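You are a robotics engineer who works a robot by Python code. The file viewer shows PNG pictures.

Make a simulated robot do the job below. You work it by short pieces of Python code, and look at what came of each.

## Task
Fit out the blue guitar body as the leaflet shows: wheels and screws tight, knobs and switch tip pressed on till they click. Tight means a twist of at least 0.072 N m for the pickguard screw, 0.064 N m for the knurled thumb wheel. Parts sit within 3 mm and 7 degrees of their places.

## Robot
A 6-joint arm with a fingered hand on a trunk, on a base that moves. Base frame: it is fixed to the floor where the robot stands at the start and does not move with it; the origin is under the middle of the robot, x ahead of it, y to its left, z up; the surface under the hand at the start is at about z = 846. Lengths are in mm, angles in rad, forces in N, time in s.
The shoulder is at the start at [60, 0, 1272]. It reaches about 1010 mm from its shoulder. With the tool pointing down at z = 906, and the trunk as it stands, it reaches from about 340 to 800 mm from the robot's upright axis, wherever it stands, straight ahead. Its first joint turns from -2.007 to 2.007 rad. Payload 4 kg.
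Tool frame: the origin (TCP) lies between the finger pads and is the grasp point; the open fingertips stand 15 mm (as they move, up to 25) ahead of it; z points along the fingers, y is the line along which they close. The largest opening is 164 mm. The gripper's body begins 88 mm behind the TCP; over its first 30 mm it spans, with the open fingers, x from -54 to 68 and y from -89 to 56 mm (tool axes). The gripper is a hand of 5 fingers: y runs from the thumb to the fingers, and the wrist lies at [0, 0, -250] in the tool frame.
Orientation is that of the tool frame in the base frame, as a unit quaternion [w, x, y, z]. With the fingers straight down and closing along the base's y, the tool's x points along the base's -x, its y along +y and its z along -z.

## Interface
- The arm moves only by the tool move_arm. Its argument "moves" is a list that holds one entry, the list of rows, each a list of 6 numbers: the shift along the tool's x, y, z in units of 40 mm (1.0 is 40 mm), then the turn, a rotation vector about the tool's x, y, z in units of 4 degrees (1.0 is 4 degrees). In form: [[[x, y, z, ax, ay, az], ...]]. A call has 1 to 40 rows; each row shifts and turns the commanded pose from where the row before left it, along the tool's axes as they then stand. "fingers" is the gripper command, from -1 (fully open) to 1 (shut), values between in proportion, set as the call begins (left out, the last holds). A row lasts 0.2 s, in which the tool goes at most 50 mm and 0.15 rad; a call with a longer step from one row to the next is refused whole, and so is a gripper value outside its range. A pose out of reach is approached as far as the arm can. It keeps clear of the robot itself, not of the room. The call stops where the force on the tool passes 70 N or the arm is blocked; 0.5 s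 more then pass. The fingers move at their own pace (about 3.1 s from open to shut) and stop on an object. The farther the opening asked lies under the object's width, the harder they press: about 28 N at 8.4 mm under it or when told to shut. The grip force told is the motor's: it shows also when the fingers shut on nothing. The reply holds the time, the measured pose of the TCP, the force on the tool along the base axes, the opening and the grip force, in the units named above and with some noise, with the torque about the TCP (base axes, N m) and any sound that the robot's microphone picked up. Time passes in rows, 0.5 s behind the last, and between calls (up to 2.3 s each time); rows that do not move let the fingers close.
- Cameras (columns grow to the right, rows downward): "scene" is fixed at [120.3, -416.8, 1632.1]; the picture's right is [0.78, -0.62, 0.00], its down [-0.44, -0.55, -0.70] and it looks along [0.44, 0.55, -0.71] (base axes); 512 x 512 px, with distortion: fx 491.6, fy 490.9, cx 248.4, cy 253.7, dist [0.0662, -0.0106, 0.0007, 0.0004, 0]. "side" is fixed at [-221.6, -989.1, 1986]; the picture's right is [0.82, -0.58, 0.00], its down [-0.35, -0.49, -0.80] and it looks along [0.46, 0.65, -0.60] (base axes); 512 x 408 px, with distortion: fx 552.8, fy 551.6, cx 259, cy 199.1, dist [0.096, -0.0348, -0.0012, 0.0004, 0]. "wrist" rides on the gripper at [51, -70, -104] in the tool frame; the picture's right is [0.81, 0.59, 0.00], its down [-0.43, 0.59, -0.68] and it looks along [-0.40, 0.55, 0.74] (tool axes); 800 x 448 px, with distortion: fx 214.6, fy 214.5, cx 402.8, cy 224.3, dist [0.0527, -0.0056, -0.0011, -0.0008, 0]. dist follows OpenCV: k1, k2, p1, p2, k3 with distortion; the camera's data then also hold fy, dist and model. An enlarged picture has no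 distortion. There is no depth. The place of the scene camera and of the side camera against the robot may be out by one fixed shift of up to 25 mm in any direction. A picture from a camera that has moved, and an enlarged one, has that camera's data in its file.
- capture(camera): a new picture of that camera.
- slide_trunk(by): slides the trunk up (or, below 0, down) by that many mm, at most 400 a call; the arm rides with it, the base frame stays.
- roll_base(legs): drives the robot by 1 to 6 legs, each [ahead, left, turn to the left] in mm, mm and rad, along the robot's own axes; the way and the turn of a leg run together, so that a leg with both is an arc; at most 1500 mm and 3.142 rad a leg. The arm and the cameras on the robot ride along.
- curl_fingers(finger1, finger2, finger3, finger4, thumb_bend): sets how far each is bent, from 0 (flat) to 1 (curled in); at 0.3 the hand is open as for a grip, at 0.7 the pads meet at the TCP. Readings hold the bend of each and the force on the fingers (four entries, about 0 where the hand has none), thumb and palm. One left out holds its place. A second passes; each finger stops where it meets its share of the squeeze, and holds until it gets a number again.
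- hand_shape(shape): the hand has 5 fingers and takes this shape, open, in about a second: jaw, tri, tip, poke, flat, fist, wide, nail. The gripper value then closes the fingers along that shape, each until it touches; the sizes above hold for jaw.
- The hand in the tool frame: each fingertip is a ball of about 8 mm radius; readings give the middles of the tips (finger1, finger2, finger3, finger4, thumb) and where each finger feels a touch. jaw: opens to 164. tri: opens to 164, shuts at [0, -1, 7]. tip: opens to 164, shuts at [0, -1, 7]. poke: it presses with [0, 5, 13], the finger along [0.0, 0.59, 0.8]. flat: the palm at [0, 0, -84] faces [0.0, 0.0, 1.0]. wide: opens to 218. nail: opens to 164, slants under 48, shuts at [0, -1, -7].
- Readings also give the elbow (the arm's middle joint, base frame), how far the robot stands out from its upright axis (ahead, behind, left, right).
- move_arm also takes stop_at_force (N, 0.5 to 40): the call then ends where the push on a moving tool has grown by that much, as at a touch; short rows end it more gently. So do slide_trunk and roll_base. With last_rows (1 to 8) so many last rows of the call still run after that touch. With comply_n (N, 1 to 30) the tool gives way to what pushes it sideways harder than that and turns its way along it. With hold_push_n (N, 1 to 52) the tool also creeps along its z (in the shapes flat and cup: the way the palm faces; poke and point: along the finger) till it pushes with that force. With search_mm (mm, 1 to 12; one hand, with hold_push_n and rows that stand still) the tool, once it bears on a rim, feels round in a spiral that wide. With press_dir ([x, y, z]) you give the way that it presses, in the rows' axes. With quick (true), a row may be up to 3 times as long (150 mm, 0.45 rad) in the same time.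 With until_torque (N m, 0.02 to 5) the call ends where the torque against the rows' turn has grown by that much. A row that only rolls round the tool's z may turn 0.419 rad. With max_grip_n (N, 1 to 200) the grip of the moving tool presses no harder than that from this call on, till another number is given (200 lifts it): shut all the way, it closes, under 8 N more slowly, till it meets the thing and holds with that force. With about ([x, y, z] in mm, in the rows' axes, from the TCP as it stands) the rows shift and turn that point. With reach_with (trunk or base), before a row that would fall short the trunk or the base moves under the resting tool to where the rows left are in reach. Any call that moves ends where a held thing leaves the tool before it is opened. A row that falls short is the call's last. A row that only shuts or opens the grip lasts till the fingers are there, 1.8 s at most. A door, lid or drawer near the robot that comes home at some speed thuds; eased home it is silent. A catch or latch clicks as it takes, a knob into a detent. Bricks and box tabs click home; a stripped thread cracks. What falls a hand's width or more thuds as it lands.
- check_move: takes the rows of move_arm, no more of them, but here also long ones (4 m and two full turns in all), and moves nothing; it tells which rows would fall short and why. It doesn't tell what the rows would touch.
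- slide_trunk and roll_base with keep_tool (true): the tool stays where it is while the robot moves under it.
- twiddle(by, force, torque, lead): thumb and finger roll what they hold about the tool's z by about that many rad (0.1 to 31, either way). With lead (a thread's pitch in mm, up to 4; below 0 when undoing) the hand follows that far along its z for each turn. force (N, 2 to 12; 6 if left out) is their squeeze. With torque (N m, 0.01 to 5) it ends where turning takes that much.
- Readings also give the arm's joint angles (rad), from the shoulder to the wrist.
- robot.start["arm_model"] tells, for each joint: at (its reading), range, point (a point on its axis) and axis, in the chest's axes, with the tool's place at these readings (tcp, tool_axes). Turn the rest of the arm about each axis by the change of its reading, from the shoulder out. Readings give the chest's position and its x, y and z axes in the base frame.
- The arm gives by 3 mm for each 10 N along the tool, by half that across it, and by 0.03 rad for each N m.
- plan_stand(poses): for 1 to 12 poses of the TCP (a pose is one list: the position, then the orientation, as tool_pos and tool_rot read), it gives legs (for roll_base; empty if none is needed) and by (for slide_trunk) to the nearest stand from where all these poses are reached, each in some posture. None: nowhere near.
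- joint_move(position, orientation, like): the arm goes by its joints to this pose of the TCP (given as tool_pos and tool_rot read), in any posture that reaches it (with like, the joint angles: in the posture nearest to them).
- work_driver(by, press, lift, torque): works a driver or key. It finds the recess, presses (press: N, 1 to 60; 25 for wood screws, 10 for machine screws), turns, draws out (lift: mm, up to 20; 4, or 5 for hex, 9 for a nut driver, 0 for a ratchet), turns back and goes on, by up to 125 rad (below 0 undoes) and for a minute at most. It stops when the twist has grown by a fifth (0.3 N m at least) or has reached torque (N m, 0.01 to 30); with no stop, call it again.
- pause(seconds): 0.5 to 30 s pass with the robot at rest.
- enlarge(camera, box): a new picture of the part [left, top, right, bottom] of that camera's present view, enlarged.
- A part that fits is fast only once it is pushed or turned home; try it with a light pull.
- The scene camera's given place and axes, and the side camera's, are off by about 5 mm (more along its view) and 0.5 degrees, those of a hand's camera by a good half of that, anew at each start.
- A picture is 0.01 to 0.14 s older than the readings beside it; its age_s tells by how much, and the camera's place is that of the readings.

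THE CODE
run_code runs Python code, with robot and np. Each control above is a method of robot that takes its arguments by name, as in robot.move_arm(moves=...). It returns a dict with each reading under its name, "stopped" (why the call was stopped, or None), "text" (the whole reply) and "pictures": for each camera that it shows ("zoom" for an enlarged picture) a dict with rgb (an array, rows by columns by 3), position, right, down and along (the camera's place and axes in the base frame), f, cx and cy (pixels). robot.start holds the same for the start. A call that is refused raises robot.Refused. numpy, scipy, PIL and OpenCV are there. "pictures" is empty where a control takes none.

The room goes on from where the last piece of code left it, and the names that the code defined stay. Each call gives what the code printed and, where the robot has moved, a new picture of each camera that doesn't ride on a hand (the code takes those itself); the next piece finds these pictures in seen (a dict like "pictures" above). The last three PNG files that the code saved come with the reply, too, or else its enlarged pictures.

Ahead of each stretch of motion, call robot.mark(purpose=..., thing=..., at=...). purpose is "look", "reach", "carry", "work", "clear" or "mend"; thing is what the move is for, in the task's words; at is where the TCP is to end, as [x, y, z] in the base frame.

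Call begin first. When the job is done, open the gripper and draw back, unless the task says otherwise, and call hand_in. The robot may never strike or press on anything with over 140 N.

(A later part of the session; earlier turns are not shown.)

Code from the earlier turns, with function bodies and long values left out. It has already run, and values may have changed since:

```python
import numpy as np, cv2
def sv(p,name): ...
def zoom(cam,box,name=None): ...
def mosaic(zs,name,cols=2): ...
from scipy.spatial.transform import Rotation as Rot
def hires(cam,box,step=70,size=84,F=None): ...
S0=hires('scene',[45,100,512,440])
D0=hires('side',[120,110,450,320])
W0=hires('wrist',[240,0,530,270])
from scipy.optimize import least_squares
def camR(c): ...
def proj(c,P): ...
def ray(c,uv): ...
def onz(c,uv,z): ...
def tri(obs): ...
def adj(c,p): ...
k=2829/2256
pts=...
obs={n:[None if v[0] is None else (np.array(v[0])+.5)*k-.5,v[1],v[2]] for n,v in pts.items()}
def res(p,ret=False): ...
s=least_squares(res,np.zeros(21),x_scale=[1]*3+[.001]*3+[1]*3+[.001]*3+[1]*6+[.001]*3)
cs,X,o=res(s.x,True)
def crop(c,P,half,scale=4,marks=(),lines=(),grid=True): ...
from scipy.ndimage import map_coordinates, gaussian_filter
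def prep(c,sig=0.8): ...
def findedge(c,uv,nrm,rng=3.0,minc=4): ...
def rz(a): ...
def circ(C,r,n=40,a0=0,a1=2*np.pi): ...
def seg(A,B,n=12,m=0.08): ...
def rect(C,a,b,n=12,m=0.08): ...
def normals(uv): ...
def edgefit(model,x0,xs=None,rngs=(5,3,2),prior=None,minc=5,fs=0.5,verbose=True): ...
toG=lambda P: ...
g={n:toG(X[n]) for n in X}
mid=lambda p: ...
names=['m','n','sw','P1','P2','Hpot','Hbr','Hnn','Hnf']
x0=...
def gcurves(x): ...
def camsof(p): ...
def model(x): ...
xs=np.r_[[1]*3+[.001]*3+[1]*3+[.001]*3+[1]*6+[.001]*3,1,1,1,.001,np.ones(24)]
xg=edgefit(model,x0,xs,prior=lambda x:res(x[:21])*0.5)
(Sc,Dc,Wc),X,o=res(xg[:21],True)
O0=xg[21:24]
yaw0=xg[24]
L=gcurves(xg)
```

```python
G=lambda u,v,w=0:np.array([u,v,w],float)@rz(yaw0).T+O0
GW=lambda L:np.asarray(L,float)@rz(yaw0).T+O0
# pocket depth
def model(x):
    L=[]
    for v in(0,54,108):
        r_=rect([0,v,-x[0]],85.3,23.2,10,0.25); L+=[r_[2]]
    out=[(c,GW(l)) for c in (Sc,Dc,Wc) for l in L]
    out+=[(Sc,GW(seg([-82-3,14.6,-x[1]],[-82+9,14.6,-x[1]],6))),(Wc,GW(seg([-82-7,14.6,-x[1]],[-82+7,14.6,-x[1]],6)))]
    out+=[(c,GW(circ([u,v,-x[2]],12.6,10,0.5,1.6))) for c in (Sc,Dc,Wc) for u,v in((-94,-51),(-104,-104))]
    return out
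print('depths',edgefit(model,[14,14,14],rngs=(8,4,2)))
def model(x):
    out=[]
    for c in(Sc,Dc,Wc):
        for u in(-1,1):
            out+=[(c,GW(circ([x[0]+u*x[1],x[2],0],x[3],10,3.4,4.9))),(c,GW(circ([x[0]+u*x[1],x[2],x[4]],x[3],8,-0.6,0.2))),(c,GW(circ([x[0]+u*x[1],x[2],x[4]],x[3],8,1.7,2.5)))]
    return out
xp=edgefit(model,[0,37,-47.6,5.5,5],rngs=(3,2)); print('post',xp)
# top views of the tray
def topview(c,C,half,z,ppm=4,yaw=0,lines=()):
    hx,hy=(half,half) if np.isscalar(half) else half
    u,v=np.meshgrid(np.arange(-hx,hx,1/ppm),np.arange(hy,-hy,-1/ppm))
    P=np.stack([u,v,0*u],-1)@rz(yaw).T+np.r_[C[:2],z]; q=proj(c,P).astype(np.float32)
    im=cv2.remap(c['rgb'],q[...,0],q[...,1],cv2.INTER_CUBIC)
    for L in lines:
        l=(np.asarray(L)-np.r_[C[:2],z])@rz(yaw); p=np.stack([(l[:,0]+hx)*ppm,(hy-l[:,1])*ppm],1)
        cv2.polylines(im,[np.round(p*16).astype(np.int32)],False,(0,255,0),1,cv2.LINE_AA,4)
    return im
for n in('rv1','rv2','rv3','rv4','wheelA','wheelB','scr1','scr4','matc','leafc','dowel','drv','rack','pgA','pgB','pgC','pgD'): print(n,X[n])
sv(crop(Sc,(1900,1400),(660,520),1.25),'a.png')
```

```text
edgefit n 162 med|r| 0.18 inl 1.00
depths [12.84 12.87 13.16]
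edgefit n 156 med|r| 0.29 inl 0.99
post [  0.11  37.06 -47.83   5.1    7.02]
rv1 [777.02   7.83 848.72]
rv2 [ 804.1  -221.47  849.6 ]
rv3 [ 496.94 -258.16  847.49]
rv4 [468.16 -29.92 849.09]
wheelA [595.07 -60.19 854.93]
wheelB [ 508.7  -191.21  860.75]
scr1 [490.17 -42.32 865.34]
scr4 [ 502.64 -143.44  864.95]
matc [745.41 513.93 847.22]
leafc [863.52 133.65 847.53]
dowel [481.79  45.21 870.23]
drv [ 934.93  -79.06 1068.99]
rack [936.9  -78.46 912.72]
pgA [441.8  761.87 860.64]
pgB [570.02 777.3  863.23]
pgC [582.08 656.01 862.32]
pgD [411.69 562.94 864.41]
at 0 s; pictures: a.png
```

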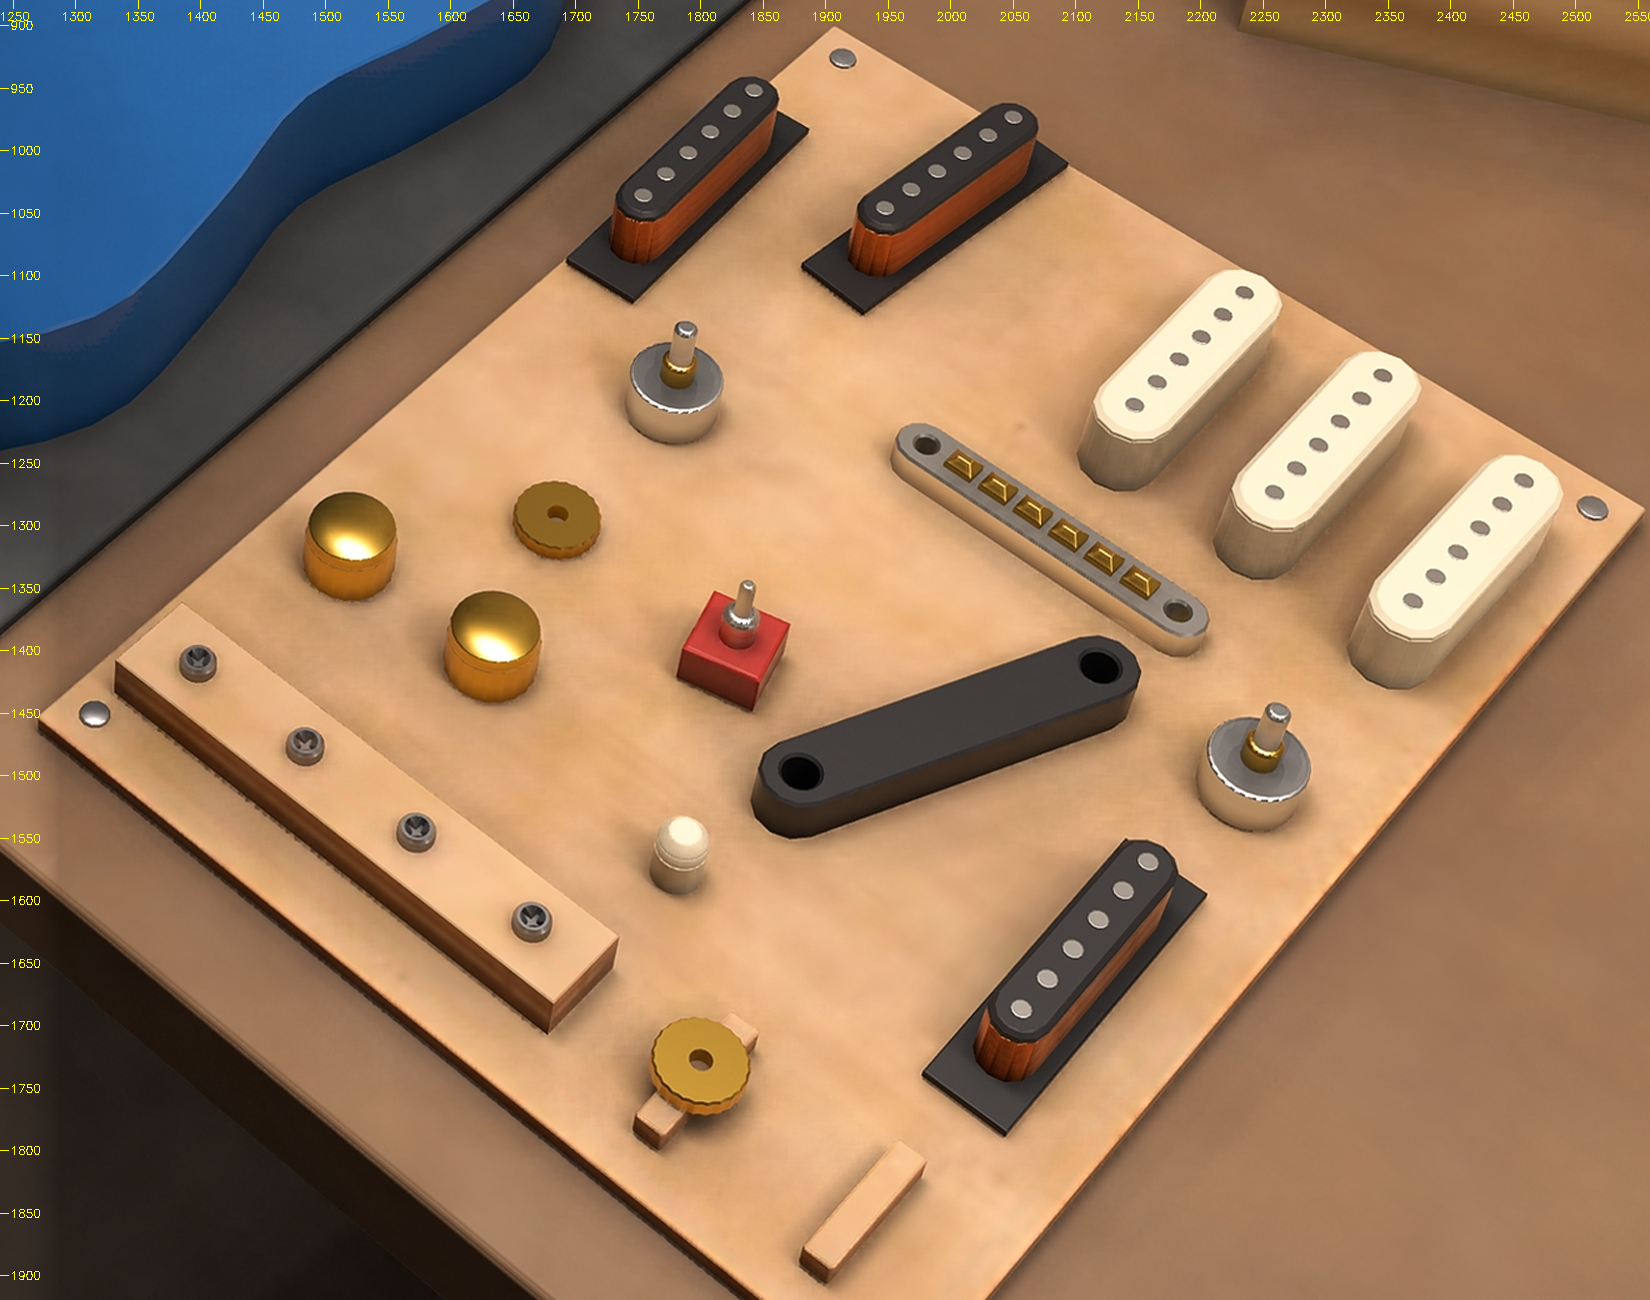

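```python
ZT=849.0
pp=lambda x,y:np.array([1240+(x+.5)/1.25-.5,880+(y+.5)/1.25-.5])
def azto(c,C): d=c['position']-np.asarray(C); return np.arctan2(d[1],d[0])
def cyl(c,C,r,z0,z1,top=True,bot=True,sides=True,n=24):
    a=azto(c,np.r_[C[:2],z0]); L=[]
    if top: L.append(circ(np.r_[C[:2],z1],r,n))
    if bot: L.append(circ(np.r_[C[:2],z0],r,n//2,a-1.3,a+1.3))
    if sides:
        for s_ in(-1,1):
            e=np.array(C[:2])+r*np.array([np.cos(a+s_*np.pi/2),np.sin(a+s_*np.pi/2)]); L.append(seg(np.r_[e,z0],np.r_[e,z1],6,0.2))
    return L
def stadium(Lh,r,z,n=10):
    return [circ([Lh,0,z],r,n,-np.pi/2,np.pi/2),seg([Lh,r,z],[-Lh,r,z],n),circ([-Lh,0,z],r,n,np.pi/2,1.5*np.pi),seg([-Lh,-r,z],[Lh,-r,z],n)]
def place(L,x,y,a,z=0): return [np.asarray(l)@rz(a).T+[x,y,z] for l in L]
def facing(c,L,x,y,a,z=0):
    """keep the parts of a ccw outline that face the camera"""
    out=[]
    for l in place(L,x,y,a,z):
        t=np.gradient(l,axis=0); nn=np.stack([t[:,1],-t[:,0]],1); nn/=np.linalg.norm(nn,axis=1,keepdims=True)
        d=c['position'][:2]-l[:,:2]; d/=np.linalg.norm(d,axis=1,keepdims=True); out.append((nn*d).sum(1)>0.2)
    return out
def init2(p,q,z):
    A,B=onz(Sc,pp(*p),z),onz(Sc,pp(*q),z); return [*((A+B)/2)[:2],np.arctan2(*(B-A)[[1,0]])],np.linalg.norm(B-A)
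# pickups
pk=[init2((643,195),(753,90),ZT+20),init2((885,208),(1013,117),ZT+20),init2((1021,1008),(1148,861),ZT+20)]
for cs_ in [((567,260),(633,299),(809,128)),((802,265),(863,312),(1068,162)),((922,1073),(1005,1132),(1207,893))]:
    Q=onz(Sc,np.array([pp(*q) for q in cs_]),ZT+2); print('base',(Q[0]+Q[2])/2,np.linalg.norm(Q[1]-Q[0]),np.linalg.norm(Q[2]-Q[1]))
print(pk)
def mpk(x,cs=None):
    out=[];h,pitch,rp,a,b,t,Lh,r=x[9:]
    for i in range(3):
        L=[circ([(j-2.5)*pitch,0,h],rp,10) for j in range(6)]; R_=rect([0,0,t],a,b,8); R0=rect([0,0,0],a,b,8)
        L+=[R0[0],R0[3],R_[2][-2:],R_[1][:2]]
        L+=[stadium(Lh,r,h-0.7)[2][:3],stadium(Lh,r,h-0.7)[1][:6]]
        out+=[(c,l) for c in (cs or (Sc,Dc)) for l in place(L,*x[3*i:3*i+3],ZT)]
    return out
xpk=edgefit(mpk,np.r_[pk[0][0],pk[1][0],pk[2][0],20,10.4,2.3,84,22,2,26,7.5],xs=np.r_[[1,1,.02]*3,np.ones(8)],rngs=(5,3,2)); print(xpk[:9].reshape(3,3),np.degrees(xpk[2:9:3]),xpk[9:])
cv=[init2((1134,404),(1244,292),ZT+21),init2((1274,492),(1383,375),ZT+21),init2((1412,600),(1524,481),ZT+21)]
def mcv(x,cs=None):
    out=[];h,pitch,rp,Lh,r=x[9:]
    for i in range(3):
        L=[circ([(j-2.5)*pitch,0,h],rp,10) for j in range(6)]
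        L+=[circ([-Lh,0,0],r,12,2.3,4.5),stadium(Lh,r,h-1)[1],circ([Lh,0,h-1],r,10,-0.7,1.5)]
        out+=[(c,l) for c in (cs or (Sc,Dc)) for l in place(L,*x[3*i:3*i+3],ZT)]
    return out
xcv=edgefit(mcv,np.r_[cv[0][0],cv[1][0],cv[2][0],21,10.4,2.1,26,10.5],xs=np.r_[[1,1,.02]*3,np.ones(5)],rngs=(6,4,2)); print(xcv[:9].reshape(3,3),np.degrees(xcv[2:9:3]),xcv[9:])
br=init2((926,445),(1178,610),ZT+7); tp=init2((801,772),(1100,666),ZT+12); print(br,tp)
def mbar(x,cs=None):
    h,Lh,r,rh=x[3:]; out=[]
    for c in (cs or (Sc,Dc)):
        L=stadium(Lh,r,h)+[circ([s_*Lh,0,h],rh,14) for s_ in(-1,1)]; B=stadium(Lh,r,0)
        out+=[(c,l) for l in place(L,*x[:3],ZT)]+[(c,l[m]) for l,m in zip(place(B,*x[:3],ZT),facing(c,B,*x0b[:3],ZT)) if m.sum()>2]
    return out
x0b=np.r_[br[0],7,37,6,3]; xbr=edgefit(mbar,x0b,xs=[1,1,.02,1,1,1,1],rngs=(5,3,2)); print('bridge',xbr,np.degrees(xbr[2])); Lb=mbar(xbr,[Sc])
x0b=np.r_[tp[0],12,41,9,4.5]; xtp=edgefit(mbar,x0b,xs=[1,1,.02,1,1,1,1],rngs=(5,3,2)); print('tail',xtp,np.degrees(xtp[2])); Lt=mbar(xtp,[Sc])
allL=[l for c,l in mpk(xpk,[Sc])+mcv(xcv,[Sc])+Lb+Lt]
sv(crop(Sc,(2080,1360),(420,440),1.6,lines=allL),'a.png')
```

```text
base [703.98  -2.32 851.  ] 21.309740716991392 84.37049390472384
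base [750.81 -49.76 851.  ] 21.6018944094588 84.9347713454809
base [ 593.15 -226.99  851.  ] 21.52764134582128 84.39453446260411
[([np.float64(705.6783548106555), np.float64(-0.7656942749833604), np.float64(0.16264788960895032)], np.float64(52.29722112853597)), ([np.float64(752.7349009468228), np.float64(-48.536132403017916), np.float64(0.01271080653469076)], np.float64(52.400503482346174)), ([np.float64(594.7314784956166), np.float64(-226.3366730621501), np.float64(0.12809187770062033)], np.float64(52.354698912758444))]
edgefit n 534 med|r| 0.19 inl 0.99
[[ 703.71   -2.21    0.16]
 [ 750.59  -49.72    0.01]
 [ 593.01 -227.08    0.13]] [9.15 0.59 7.48] [22.62 10.43  2.35 83.57 21.49  3.05 26.51  6.78]
edgefit n 552 med|r| 0.21 inl 0.98
[[ 747.73 -132.44    0.12]
 [ 752.52 -172.21    0.12]
 [ 751.67 -214.51    0.1 ]] [6.85 6.83 5.74] [23.59 10.43  2.26 25.25  9.82]
([np.float64(687.7452890387287), np.float64(-140.9849730193265), np.float64(-1.4531241905223937)], np.float64(74.23045706817244)) ([np.float64(621.1546489496423), np.float64(-165.96786227805882), np.float64(-0.30380326088670817)], np.float64(82.38104564855456))
edgefit n 173 med|r| 0.22 inl 0.89
bridge [ 686.41 -141.96   -1.46    8.38   37.31    7.05    2.96] -83.56962027374392
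edgefit n 167 med|r| 0.22 inl 0.99
tail [ 619.93 -166.42   -0.31   13.19   41.16    9.5     4.6 ] -17.49035094838364
at 0 s; pictures: a.png
```

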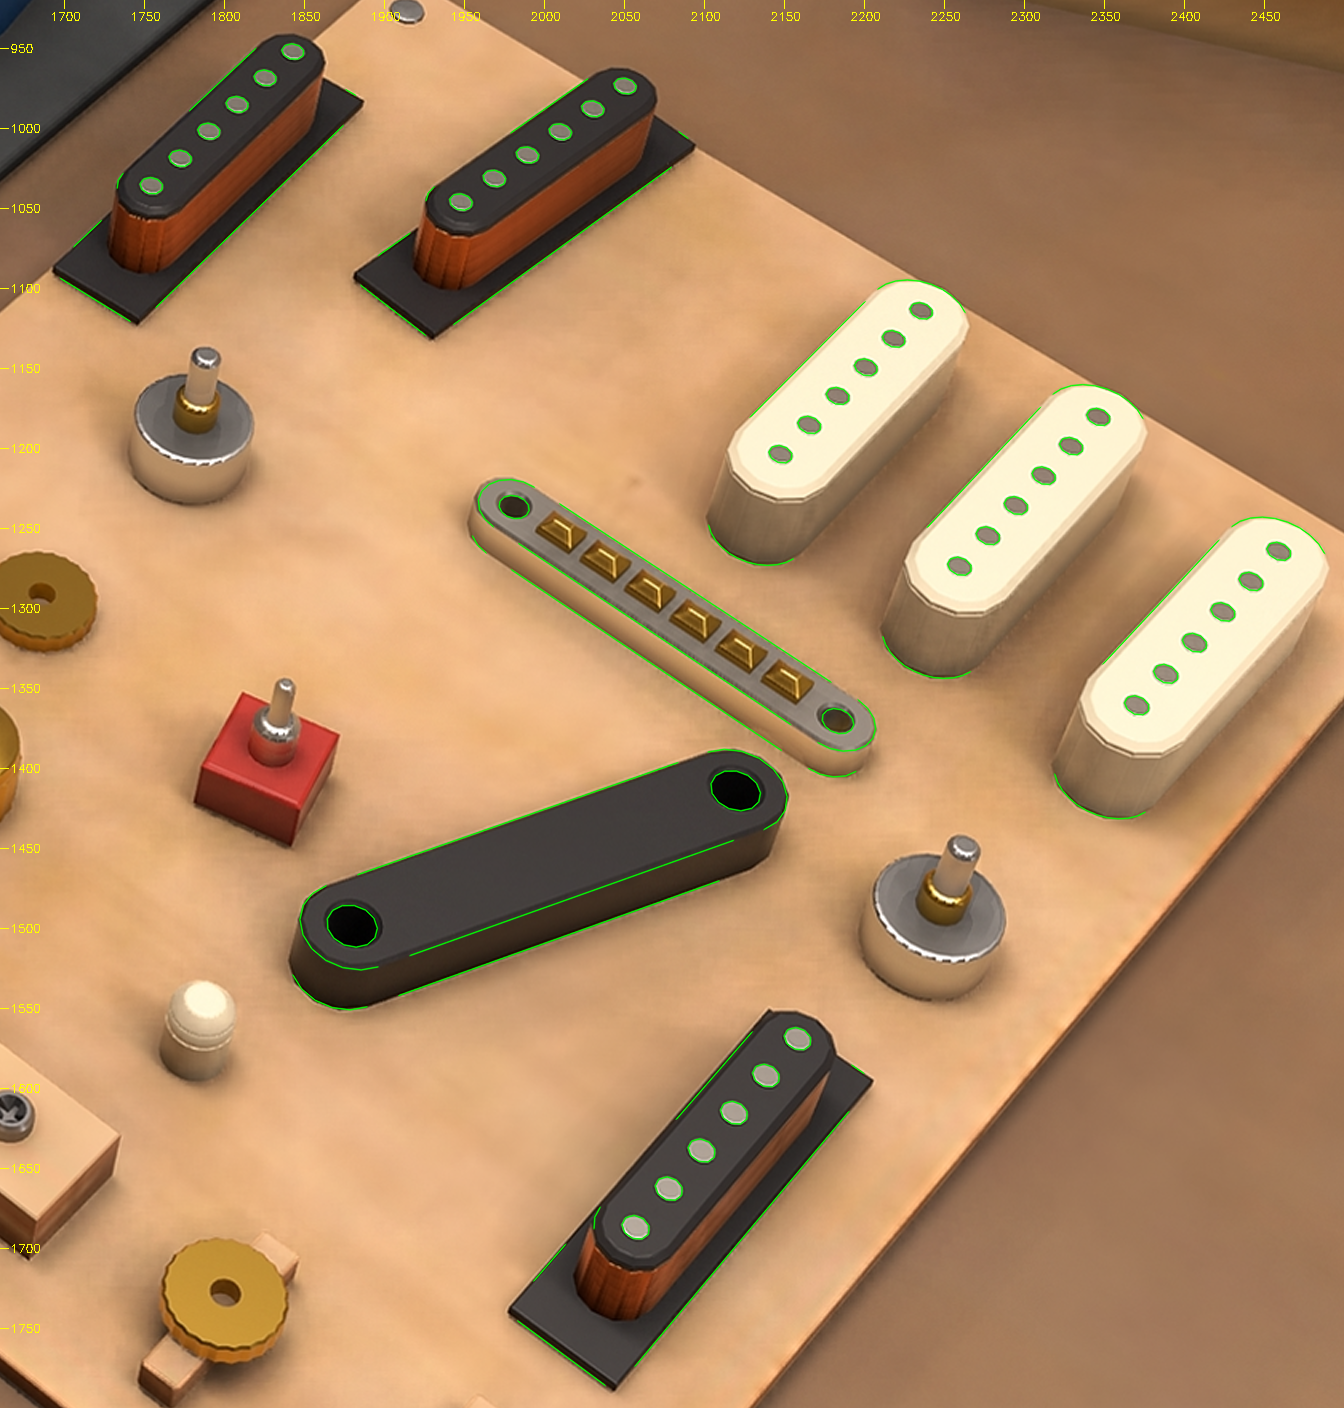

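```python
def fitcyl(p,z0,h,r,rh=None,cs=None,bot=True,name=''):
    C=onz(Sc,pp(*p),z0+h)
    def m(x,cs=cs):
        out=[]
        for c in (cs or (Sc,Dc)):
            out+=[(c,l) for l in cyl(c,x[:2],x[3],z0,z0+x[2],bot=bot)]
            if rh: out+=[(c,circ([x[0],x[1],z0+x[2]],x[4],14))]
        return out
    x=edgefit(m,[C[0],C[1],h,r]+([rh] if rh else []),rngs=(5,3,2),verbose=False); print(name,x); return x,[l for c,l in m(x,[Sc])]
LL=[]
xwA,l=fitcyl((557,513),ZT,4.5,11,2.5,name='wheelA');LL+=l
xwB,l=fitcyl((701,1059),ZT+8,4.5,11,2.5,name='wheelB');LL+=l
xp1,l=fitcyl((676,378),ZT,12,12,name='pot1');LL+=l
xp2,l=fitcyl((1260,760),ZT,12,12,name='pot2');LL+=l
xk1,l=fitcyl((351,531),ZT,15,11,name='knob1');LL+=l
xk2,l=fitcyl((495,630),ZT,15,11,name='knob2');LL+=l
xt,l=fitcyl((682,846),ZT,14,6.5,name='tip');LL+=l
def hgt(xy,p,c=None):
    c=c or Sc; zz=np.arange(840,1100,0.05); q=proj(c,np.c_[np.tile(xy[:2],(len(zz),1)),zz]); d=np.linalg.norm(q-p,axis=1); return round(zz[d.argmin()],2),round(d.min(),1)
print('pot shaft top',hgt(xp1,pp(686,328)),hgt(xp2,pp(1278,711)),'bush top',hgt(xp2,pp(1267,748)))
C=onz(Sc,np.array([pp(715,591),pp(790,624),pp(757,681),pp(681,646)]),ZT+12); print(C.mean(0),np.linalg.norm(C-np.roll(C,1,0),axis=1),np.degrees(np.arctan2(*(C[0]-C[3])[[1,0]])))
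def msw(x,cs=None):
    out=[]
    for c in (cs or (Sc,Dc)):
        T=rect([0,0,x[3]],x[4],x[5],8); B=rect([0,0,0],x[4],x[5],8)
        out+=[(c,l) for l in place(T,*x[:3],ZT)]+[(c,l[m]) for l,m in zip(place(B,*x[:3],ZT),facing(c,B,*x0b[:3],ZT)) if m.sum()>2]
    return out
x0b=np.r_[C.mean(0)[:2],np.arctan2(*(C[0]-C[3])[[1,0]]),12,20,20]; xsw=edgefit(msw,x0b,xs=[1,1,.05,1,1,1]); print('switch',xsw,np.degrees(xsw[2]),hgt(xsw,pp(748,586)),hgt(xsw,pp(741,618))); LL+=[l for c,l in msw(xsw,[Sc])]
scr=[]
for p in[(198,659),(305,742),(416,829),(532,917)]:
    x,l=fitcyl(p,ZT+12,4,4,name='screw'); scr.append(x); LL+=l
mosaic([crop(Sc,(1640,1480),(380,370),1.6,lines=LL),crop(Sc,np.r_[xp2[:2],ZT+15],(60,120),5)],'a.png')
```

```text
wheelA [596.09 -59.3    4.39  10.9    2.6 ]
wheelB [ 508.07 -191.55    4.46   10.82    2.64]
pot1 [645.59 -51.61  13.95  11.7 ]
pot2 [ 667.59 -219.56   13.89   11.68]
knob1 [546.41 -35.72  16.19  10.88]
knob2 [552.61 -80.07  16.42  10.83]
tip [ 545.52 -149.84   10.36    6.11]
pot shaft top (np.float64(882.05), np.float64(0.4)) (np.float64(881.95), np.float64(0.4)) bush top (np.float64(867.5), np.float64(2.9))
[ 598.79 -116.7   861.  ] [19.46 19.66 19.73 19.86] 18.701790667989442
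edgefit n 94 med|r| 0.31 inl 0.89
switch [ 598.06 -117.29    0.36   13.36   19.72   19.84] 20.775590603875877 (np.float64(882.2), np.float64(0.4)) (np.float64(869.4), np.float64(0.7))
screw [490.95 -41.29   2.83   4.55]
screw [494.95 -75.25   2.94   4.52]
screw [ 499.21 -109.1     0.72    4.65]
screw [ 503.15 -143.12    2.92    4.54]
at 0 s; pictures: none, as the robot has not moved
```

View /workdir/runs/start0/a.png

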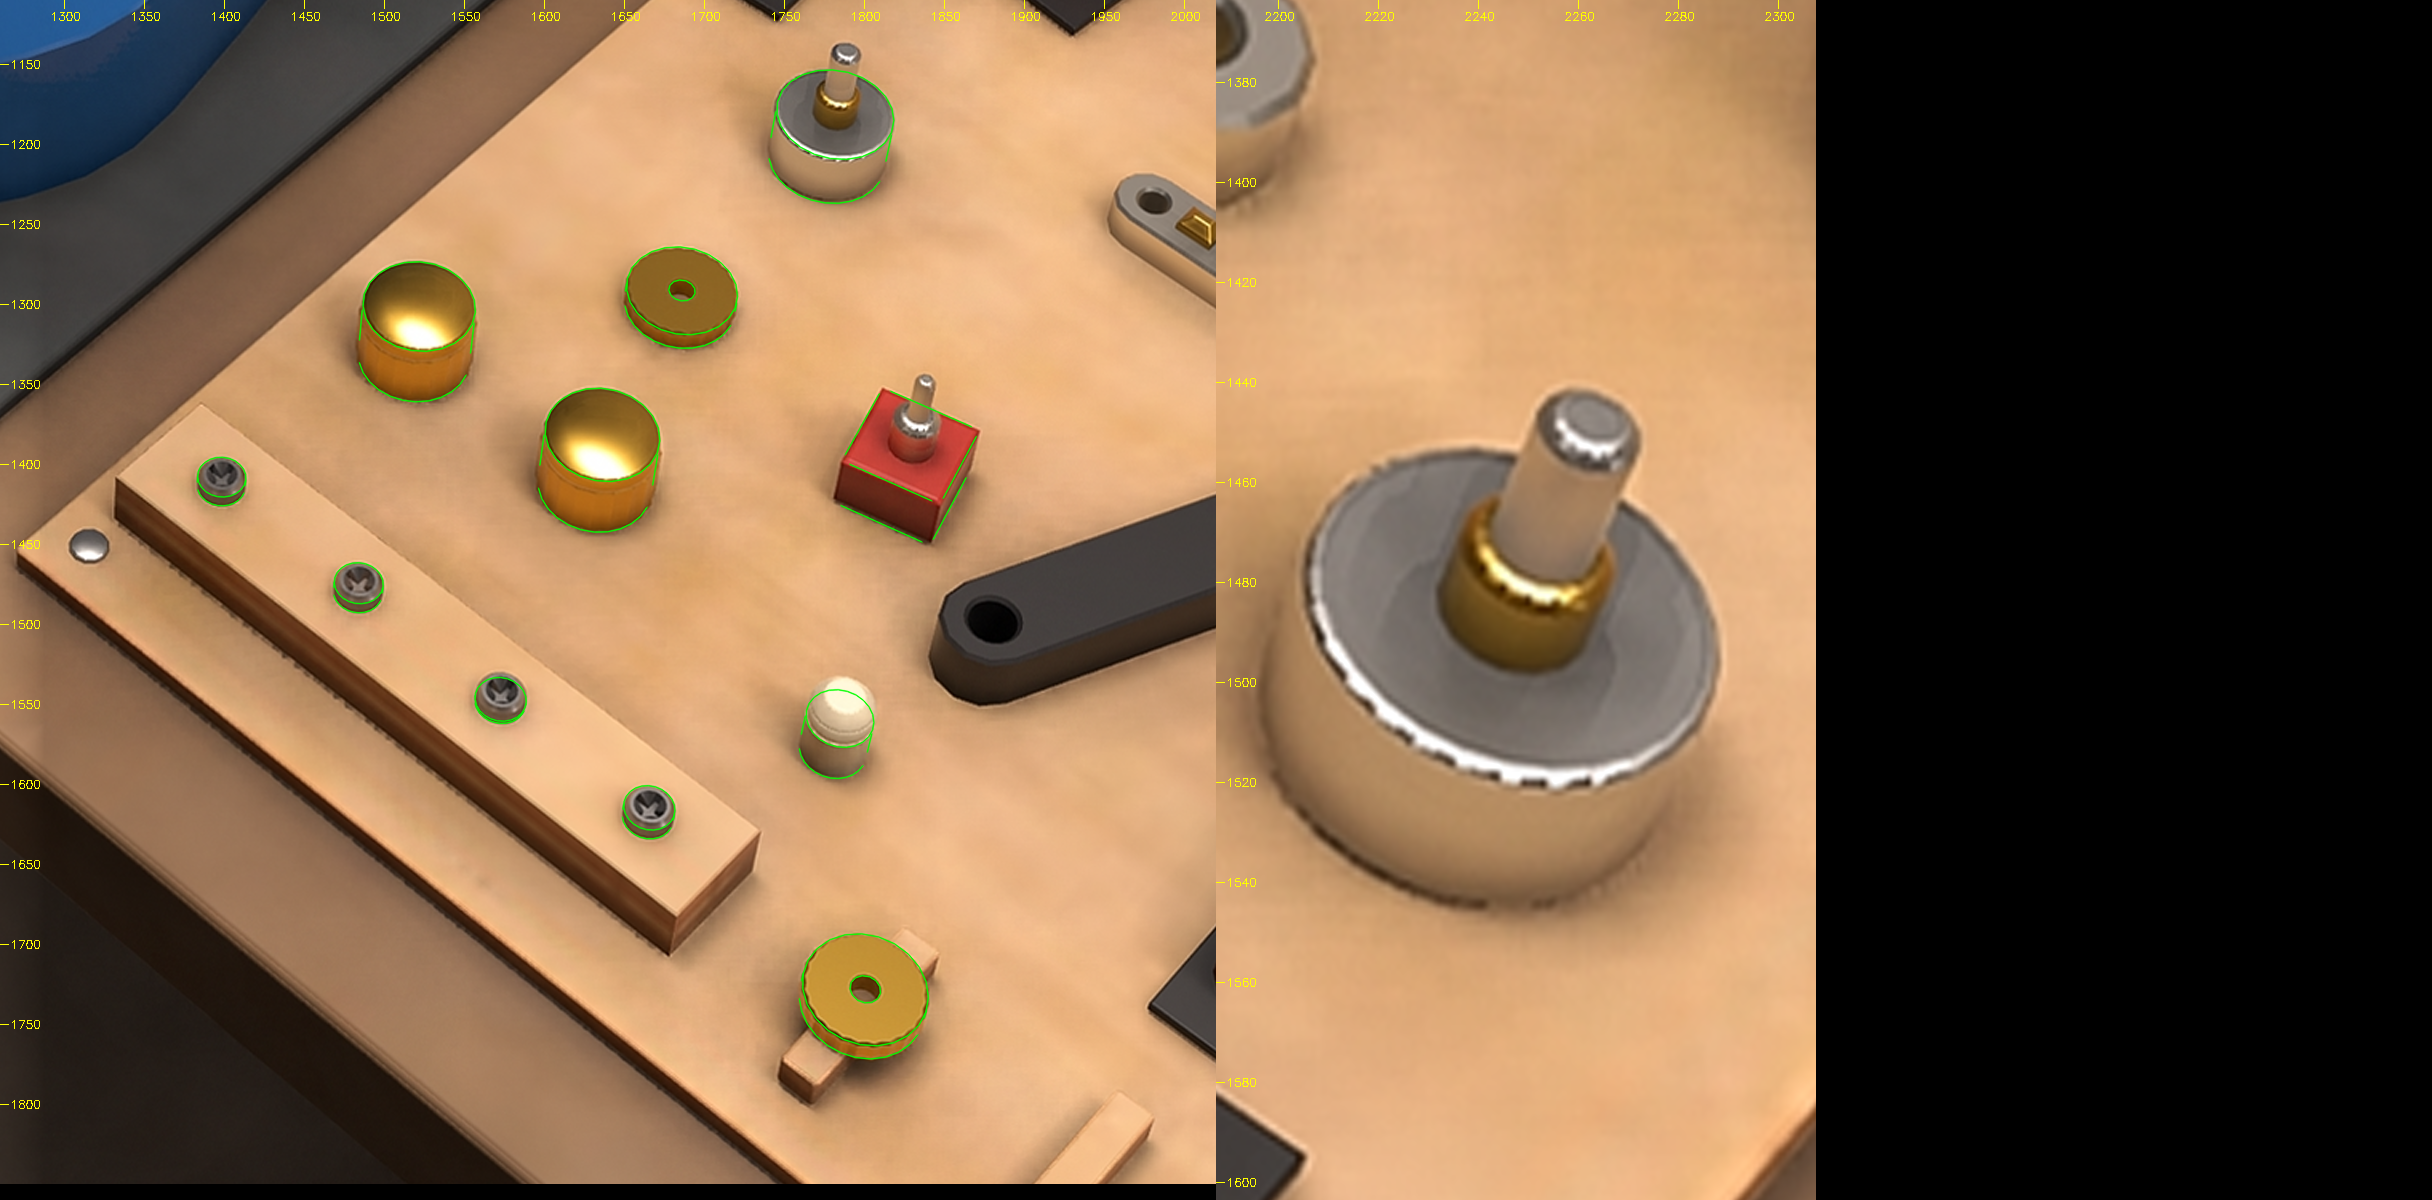

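```python
LOG=[]
def brief(r):
    q=r['tool_rot']; R=Rot.from_quat([q[1],q[2],q[3],q[0]]).as_matrix()
    psi=np.degrees(np.arctan2(-R[0,1],R[1,1]))
    print('t %.1f pos'%r['t'],np.array(r['tool_pos']),'psi %.1f'%psi,'z-axis',np.round(R[:,2],3).tolist(),'F',r['wrist_force'],'T',r['wrist_torque'],'gap',r['finger_gap'],'grip',r['finger_force'],'stopped:',r['stopped'])
def keep(r):
    global last
    last=r; LOG.append({k:v for k,v in r.items() if k!='pictures'}); return r
robot.mark(purpose='reach',thing='thumb wheel on its rest',at=[508,-191.5,866])
r=keep(robot.hand_shape(shape='tip')); print(r['text'])
mosaic([zoom('scene',[140,20,320,200]),topview(Sc,[520,-170],64,ZT+10,4)],'a.png')
sv(robot.capture(camera='wrist')['pictures']['wrist'],'b.png')
```

```text
t: 0.9
tool_pos: [504.7, 126.4, 1163.2]
tool_rot: [-0.001, 0.0, 1.0, -0.002]
wrist_force: [0.5, 0.5, 0.6]
wrist_torque: [0.0, 0.0, -0.02]
finger_gap: 163.7
finger_force: 0.1
shape: tip
bend: [0.0, 0.3, 0.3, 0.0, 0.23]
finger forces: [0.0, 0.0, 0.0, 0.1, 0.1, 0.0]
fingertips: [[111.6, -36.2, -9.9], [53.3, 72.7, 6.5], [-53.0, 73.0, 7.5], [-112.0, -36.1, -10.2], [-0.2, -90.6, 7.1]]
joint angles: [-0.274, 0.19, 0.0, 1.983, -0.002, 0.97, -1.297]
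elbow: [161.6, 28.6, 1611.3]
trunk travel left (down, up): [-800.0, 190.0]
robot x, y, heading: [2.3, -2.3, 0.001]
stands out: [629.0, 308.0, 308.0, 308.0]
chest position: [1.9, 2.3, 1271.8]
chest axes: [[1.0, 0.0, -0.0011], [0.0, 1.0, -0.0013], [0.0011, 0.0013, 1.0]]
at 1 s; pictures: scene, side, a.png, b.png
```

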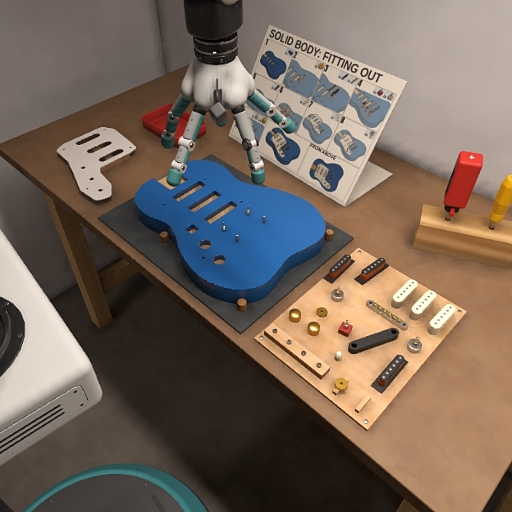

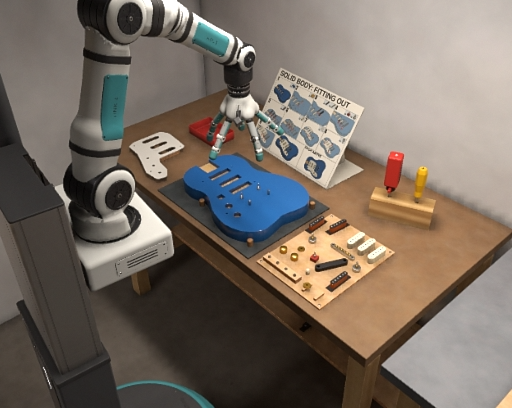

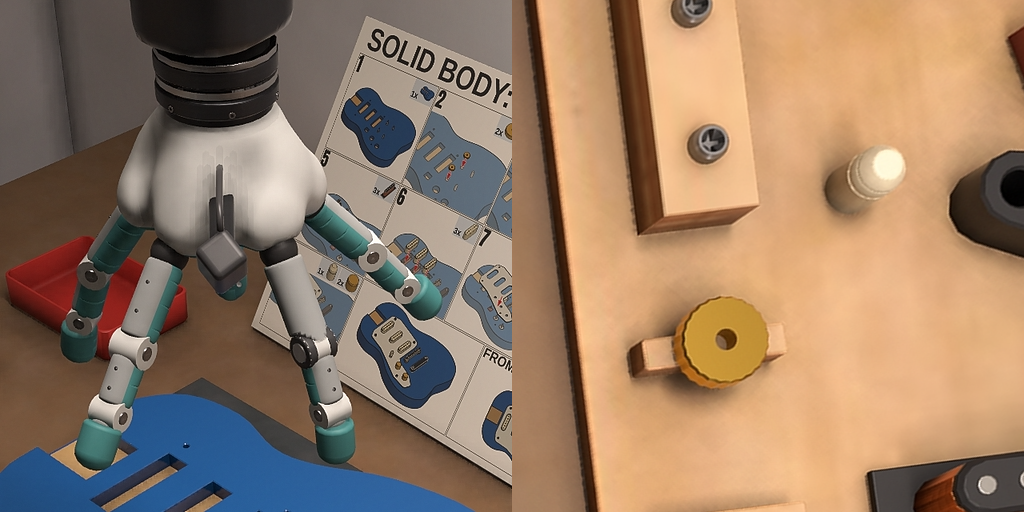

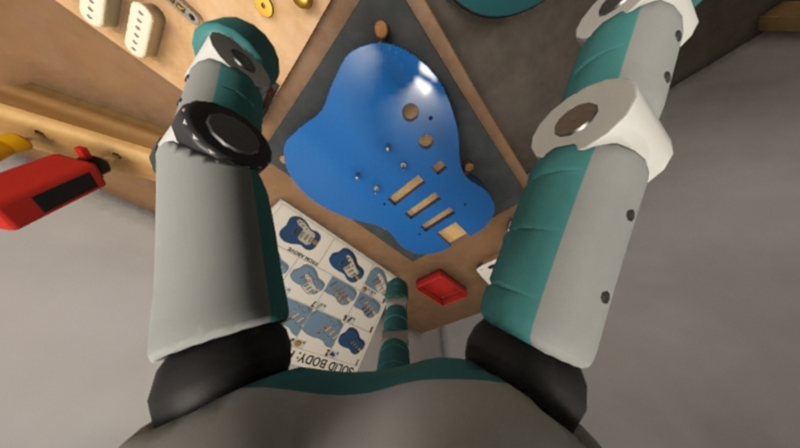

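```python
from scipy.spatial import cKDTree
def fill_stad(x,y,a,Lh,r,z1,z0=None):
    u,v=np.meshgrid(np.arange(-Lh-r,Lh+r+.1,1.),np.arange(-r,r+.1,1.)); m=np.hypot(np.clip(abs(u)-Lh,0,None),v)<=r+.2
    P=np.c_[u[m],v[m],0*u[m]]; zs=[z1] if z0 is None else np.arange(z1,z0,-3)
    return np.vstack([P@rz(a).T+[x,y,z] for z in zs])
def fill_box(x,y,a,A,B,z1,z0=None,st=1.):
    u,v=np.meshgrid(np.linspace(-A/2,A/2,int(A/st)+2),np.linspace(-B/2,B/2,int(B/st)+2)); P=np.c_[u.ravel(),v.ravel(),0*u.ravel()]
    zs=[z1] if z0 is None else np.arange(z1,z0,-3)
    return np.vstack([P@rz(a).T+[x,y,z] for z in zs])
def fill_poly(Q,z,st=2.):
    from matplotlib.path import Path
    u,v=np.meshgrid(np.arange(Q[:,0].min(),Q[:,0].max(),st),np.arange(Q[:,1].min(),Q[:,1].max(),st)); P=np.c_[u.ravel(),v.ravel()]
    m=np.array([cv2.pointPolygonTest(Q[:,:2].astype(np.float32),(float(a),float(b)),False)>=0 for a,b in P]); return np.c_[P[m],np.full(m.sum(),z)]
sp=lambda x,y:(np.array([x,y])+.5)*k-.5
st_=onz(Sc,np.array([pp(181,603),pp(116,659),pp(554,1003),pp(619,939)]),ZT+12); print('strip',st_)
rB=onz(Sc,np.array([pp(636,1114),pp(659,1131),pp(757,1030),pp(735,1013)]),ZT+8); rA=onz(Sc,np.array([pp(803,1245),pp(829,1264),pp(926,1160),pp(899,1140)]),ZT+8); print('rests',rB,rA)
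outl=[(522,381),(470,410),(438,450),(432,490),(460,530),(520,565),(590,598),(620,630),(640,700),(680,780),(740,845),(820,895),(900,918),(970,921),(1040,905),(1100,870),(1150,800),(1185,768),(1260,730),(1330,690),(1358,640),(1358,590),(1325,530),(1260,480),(1180,447),(1080,424),(980,408),(925,385),(880,335),(830,303),(780,291),(700,295),(612,331)]
body=onz(Sc,np.array([sp(*p) for p in outl]),O0[2])
OB={'body':fill_poly(body,O0[2]),'strip':fill_poly(st_,ZT+12,1.),'restB':fill_poly(rB,ZT+8,1.),'restA':fill_poly(rA,ZT+8,1.),
 'wheelA':fill_stad(*xwA[:2],0,0,11,ZT+4.5),'wheelB':fill_stad(*xwB[:2],0,0,11,ZT+12.5),
 'bridge':fill_stad(*xbr[:3],37,7,ZT+11,ZT),'tail':fill_stad(*xtp[:3],41,9.5,ZT+13.2,ZT),
 'switch':np.vstack([fill_box(*xsw[:3],20,20,ZT+13.5,ZT),fill_stad(*xsw[:2],0,0,4.5,ZT+21,ZT+13),fill_stad(*xsw[:2],0,0,2.5,ZT+33,ZT+21)]),
 'tip':fill_stad(*xt[:2],0,0,6,ZT+17,ZT)}
for i,x in enumerate((xp1,xp2)): OB['pot%d'%(i+1)]=np.vstack([fill_stad(*x[:2],0,0,12,ZT+14,ZT),fill_stad(*x[:2],0,0,4.5,ZT+21,ZT+13),fill_stad(*x[:2],0,0,3,ZT+33,ZT+21)])
for i,x in enumerate((xk1,xk2)): OB['knob%d'%(i+1)]=fill_stad(*x[:2],0,0,11,ZT+18,ZT)
for i in range(3):
    OB['pick%d'%(i+1)]=np.vstack([fill_stad(*xpk[3*i:3*i+3],26.5,7,ZT+22.5,ZT),fill_box(*xpk[3*i:3*i+3],84,22,ZT+3)]); OB['cover%d'%(i+1)]=fill_stad(*xcv[3*i:3*i+3],25.3,10,ZT+23.5,ZT)
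for i,x in enumerate(scr): OB['screw%d'%(i+1)]=fill_stad(*x[:2],0,0,4.5,ZT+16)
for n,u,v,r_,h in(('studN',-41,-92,3.6,18),('studF',41,-92,3.6,18),('postN',-37,-47.8,2.2,23),('postF',37,-47.8,2.2,23)): OB[n]=fill_stad(*G(u,v)[:2],0,0,r_,O0[2]+h,O0[2])
for n,p in(('d1',(954,984)),('d2',(1381,643)),('d3',(575,655))): OB[n]=fill_stad(*onz(Sc,sp(*p),870.2)[:2],0,0,9,870.2)
lf0=onz(Sc,sp(890,175),847.5); lf1=X['leafc']; 
zl=[adj(zoom(c,b),p_) for c,b,p_ in(('scene',[225,20,415,210],np.r_[xg[0:3]+xg[12:15],xg[3:6]]),)]
print('leaflet bottom',lf0,lf1)
nl=np.cross(lf0-lf1,[0,0,1]); nl/=np.linalg.norm(nl); print(nl)
OB['leaflet']=np.array([lf1+(lf0-lf1)*a+h*(np.array([0,0,1])*0.9+nl*0.3) for a in np.linspace(0,1,90) for h in np.linspace(0,280,70)])
OB['driver']=fill_box(*X['drv'][:2],np.radians(30),45,45,1070,930,3); OB['rack']=fill_box(960,-115,np.radians(-57),170,55,913,846,3)
def Rtool(psi): return rz(np.radians(psi))@np.diag([-1.,1,-1])
def hand_caps(rad,ztip=7,spare=((112,-36,-10),(-112,-36,-10))):
    """sphere centres in tool frame; rad = distance of the pinching balls' middles from the axis"""
    P=[]
    for a in(54,126,270):
        d=np.array([np.cos(np.radians(a)),np.sin(np.radians(a)),0])
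        for t in np.linspace(0,1,8): P.append((d*rad+[0,0,ztip])*(1-t)+t*(d*(rad+22)+[0,0,ztip-45]))
    n=len(P)
    for s_ in spare:
        s_=np.array(s_,float); kn=np.array([45*np.sign(s_[0]),-15,-90])
        for t in np.linspace(0,1,14): P.append(s_*(1-t)+t*kn)
    return np.array(P),n
def clear(pos,psi,rad,skip=(),ztip=7,R=None,**kw):
    H,n=hand_caps(rad,ztip,**kw); H=H@(Rtool(psi) if R is None else R).T+pos; best=[(99,''),(99,'')]
    for nme,P in OB.items():
        if nme in skip: continue
        if nme not in TREES or TREES[nme][0] is not P: TREES[nme]=(P,cKDTree(P))
        d=TREES[nme][1].query(H)[0]-9
        best=[min(best[0],(round(float(d[:n].min()),1),nme)),min(best[1],(round(float(d[n:].min()),1),nme))]
    return best
TREES={}
for psi in range(-30,50,6): print(psi,clear([*xwB[:2],866.3],psi,23,['wheelB']),clear([*xwB[:2],866.3],psi-180,23,['wheelB']))
```

```text
strip [[ 500.24  -24.5   861.  ]
 [ 477.11  -27.22  861.  ]
 [ 493.1  -160.82  861.  ]
 [ 516.22 -158.41  861.  ]]
rests [[ 489.62 -190.46  857.  ]
 [ 490.59 -196.53  857.  ]
 [ 525.67 -192.91  857.  ]
 [ 524.98 -186.84  857.  ]] [[ 495.2  -234.82  857.  ]
 [ 496.28 -241.3   857.  ]
 [ 530.91 -238.08  857.  ]
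 [ 529.95 -231.15  857.  ]]
Traceback (most recent call last):
  File "code12", line 20, in <module>
    OB={'body':fill_poly(body,O0[2]),'strip':fill_poly(st_,ZT+12,1.),'restB':fill_poly(rB,ZT+8,1.),'restA':fill_poly(rA,ZT+8,1.),
               ~~~~~~~~~^^^^^^^^^^^^
  File "code12", line 12, in fill_poly
    from matplotlib.path import Path
ModuleNotFoundError: No module named 'matplotlib'
at 1 s; pictures: none, as the robot has not moved
```

```python
def fill_poly(Q,z,st=2.):
    u,v=np.meshgrid(np.arange(Q[:,0].min(),Q[:,0].max(),st),np.arange(Q[:,1].min(),Q[:,1].max(),st)); P=np.c_[u.ravel(),v.ravel()]
    q=np.ascontiguousarray(Q[:,:2],np.float32)
    m=np.array([cv2.pointPolygonTest(q,(float(a),float(b)),False)>=0 for a,b in P]); return np.c_[P[m],np.full(m.sum(),z)]
OB={'body':fill_poly(body,O0[2]),'strip':fill_poly(st_,ZT+12,1.),'restB':fill_poly(rB,ZT+8,1.),'restA':fill_poly(rA,ZT+8,1.),
 'wheelA':fill_stad(*xwA[:2],0,0,11,ZT+4.5),'wheelB':fill_stad(*xwB[:2],0,0,11,ZT+12.5),
 'bridge':fill_stad(*xbr[:3],37,7,ZT+11,ZT),'tail':fill_stad(*xtp[:3],41,9.5,ZT+13.2,ZT),
 'switch':np.vstack([fill_box(*xsw[:3],20,20,ZT+13.5,ZT),fill_stad(*xsw[:2],0,0,4.5,ZT+21,ZT+13),fill_stad(*xsw[:2],0,0,2.5,ZT+33,ZT+21)]),
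 'tip':fill_stad(*xt[:2],0,0,6,ZT+17,ZT)}
for i,x in enumerate((xp1,xp2)): OB['pot%d'%(i+1)]=np.vstack([fill_stad(*x[:2],0,0,12,ZT+14,ZT),fill_stad(*x[:2],0,0,4.5,ZT+21,ZT+13),fill_stad(*x[:2],0,0,3,ZT+33,ZT+21)])
for i,x in enumerate((xk1,xk2)): OB['knob%d'%(i+1)]=fill_stad(*x[:2],0,0,11,ZT+18,ZT)
for i in range(3):
    OB['pick%d'%(i+1)]=np.vstack([fill_stad(*xpk[3*i:3*i+3],26.5,7,ZT+22.5,ZT),fill_box(*xpk[3*i:3*i+3],84,22,ZT+3)]); OB['cover%d'%(i+1)]=fill_stad(*xcv[3*i:3*i+3],25.3,10,ZT+23.5,ZT)
for i,x in enumerate(scr): OB['screw%d'%(i+1)]=fill_stad(*x[:2],0,0,4.5,ZT+16)
for n,u,v,r_,h in(('studN',-41,-92,3.6,18),('studF',41,-92,3.6,18),('postN',-37,-47.8,2.2,23),('postF',37,-47.8,2.2,23)): OB[n]=fill_stad(*G(u,v)[:2],0,0,r_,O0[2]+h,O0[2])
for n,p in(('d1',(954,984)),('d2',(1381,643)),('d3',(575,655))): OB[n]=fill_stad(*onz(Sc,sp(*p),870.2)[:2],0,0,9,870.2)
lf0=onz(Sc,sp(890,175),847.5); lf1=X['leafc']; print('leaflet bottom',lf0,lf1)
nl=np.cross(lf0-lf1,[0,0,1]); nl/=np.linalg.norm(nl); print(nl)
OB['leaflet']=np.array([lf1+(lf0-lf1)*a+h*(np.array([0,0,1])*0.9+nl*0.3) for a in np.linspace(0,1,90) for h in np.linspace(0,280,70)])
OB['driver']=fill_box(*X['drv'][:2],np.radians(30),45,45,1070,930,3); OB['rack']=fill_box(960,-115,np.radians(-57),170,55,913,846,3)
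def Rtool(psi): return rz(np.radians(psi))@np.diag([-1.,1,-1])
def hand_caps(rad,ztip=7,spare=((112,-36,-10),(-112,-36,-10))):
    P=[]
    for a in(54,126,270):
        d=np.array([np.cos(np.radians(a)),np.sin(np.radians(a)),0])
        for t in np.linspace(0,1,8): P.append((d*rad+[0,0,ztip])*(1-t)+t*(d*(rad+22)+[0,0,ztip-45]))
    n=len(P)
    for s_ in spare:
        s_=np.array(s_,float); kn=np.array([45*np.sign(s_[0]),-15,-90])
        for t in np.linspace(0,1,14): P.append(s_*(1-t)+t*kn)
    return np.array(P),n
TREES={}
def clear(pos,psi,rad,skip=(),ztip=7,R=None,**kw):
    H,n=hand_caps(rad,ztip,**kw); H=H@(Rtool(psi) if R is None else R).T+pos; best=[(99,''),(99,'')]
    for nme,P in OB.items():
        if nme in skip: continue
        if nme not in TREES or TREES[nme][0] is not P: TREES[nme]=(P,cKDTree(P))
        d=TREES[nme][1].query(H)[0]-9
        best=[min(best[0],(round(float(d[:n].min()),1),nme)),min(best[1],(round(float(d[n:].min()),1),nme))]
    return best
for psi in range(-30,50,6): print(psi,clear([*xwB[:2],866.3],psi,23,['wheelB']),clear([*xwB[:2],866.3],psi-180,23,['wheelB']))
```

```text
leaflet bottom [835.99 553.55 847.5 ] [863.52 133.65 847.53]
[ 1.    0.07 -0.  ]
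-30 [(-1.7, 'restB'), (29.1, 'pick3')] [(-2.2, 'restB'), (-3.9, 'pick3')]
-24 [(-1.2, 'strip'), (23.6, 'pick3')] [(-0.8, 'restB'), (5.4, 'pick3')]
-18 [(-0.7, 'strip'), (17.1, 'pick3')] [(0.9, 'restB'), (10.2, 'tail')]
-12 [(0.2, 'strip'), (9.4, 'pick3')] [(-0.3, 'strip'), (5.2, 'tail')]
-6 [(1.2, 'strip'), (0.2, 'pick3')] [(-0.8, 'strip'), (5.1, 'tail')]
0 [(2.6, 'strip'), (-4.2, 'pick3')] [(-0.9, 'strip'), (5.1, 'tail')]
6 [(4.1, 'strip'), (-3.6, 'pick3')] [(-0.9, 'strip'), (8.6, 'tail')]
12 [(2.2, 'strip'), (6.1, 'pick3')] [(-1.2, 'strip'), (7.5, 'switch')]
18 [(1.0, 'strip'), (9.8, 'tail')] [(-0.7, 'strip'), (-3.5, 'switch')]
24 [(-0.3, 'strip'), (5.1, 'tail')] [(0.2, 'strip'), (-6.5, 'switch')]
30 [(-0.8, 'strip'), (5.1, 'tail')] [(0.3, 'restB'), (5.2, 'switch')]
36 [(-1.1, 'restB'), (5.2, 'tail')] [(-1.2, 'restB'), (12.0, 'knob2')]
42 [(-2.3, 'restB'), (9.0, 'tail')] [(-2.4, 'restB'), (2.4, 'knob2')]
48 [(-2.9, 'restB'), (7.1, 'switch')] [(-3.0, 'restB'), (0.3, 'knob2')]
at 1 s; pictures: none, as the robot has not moved
```

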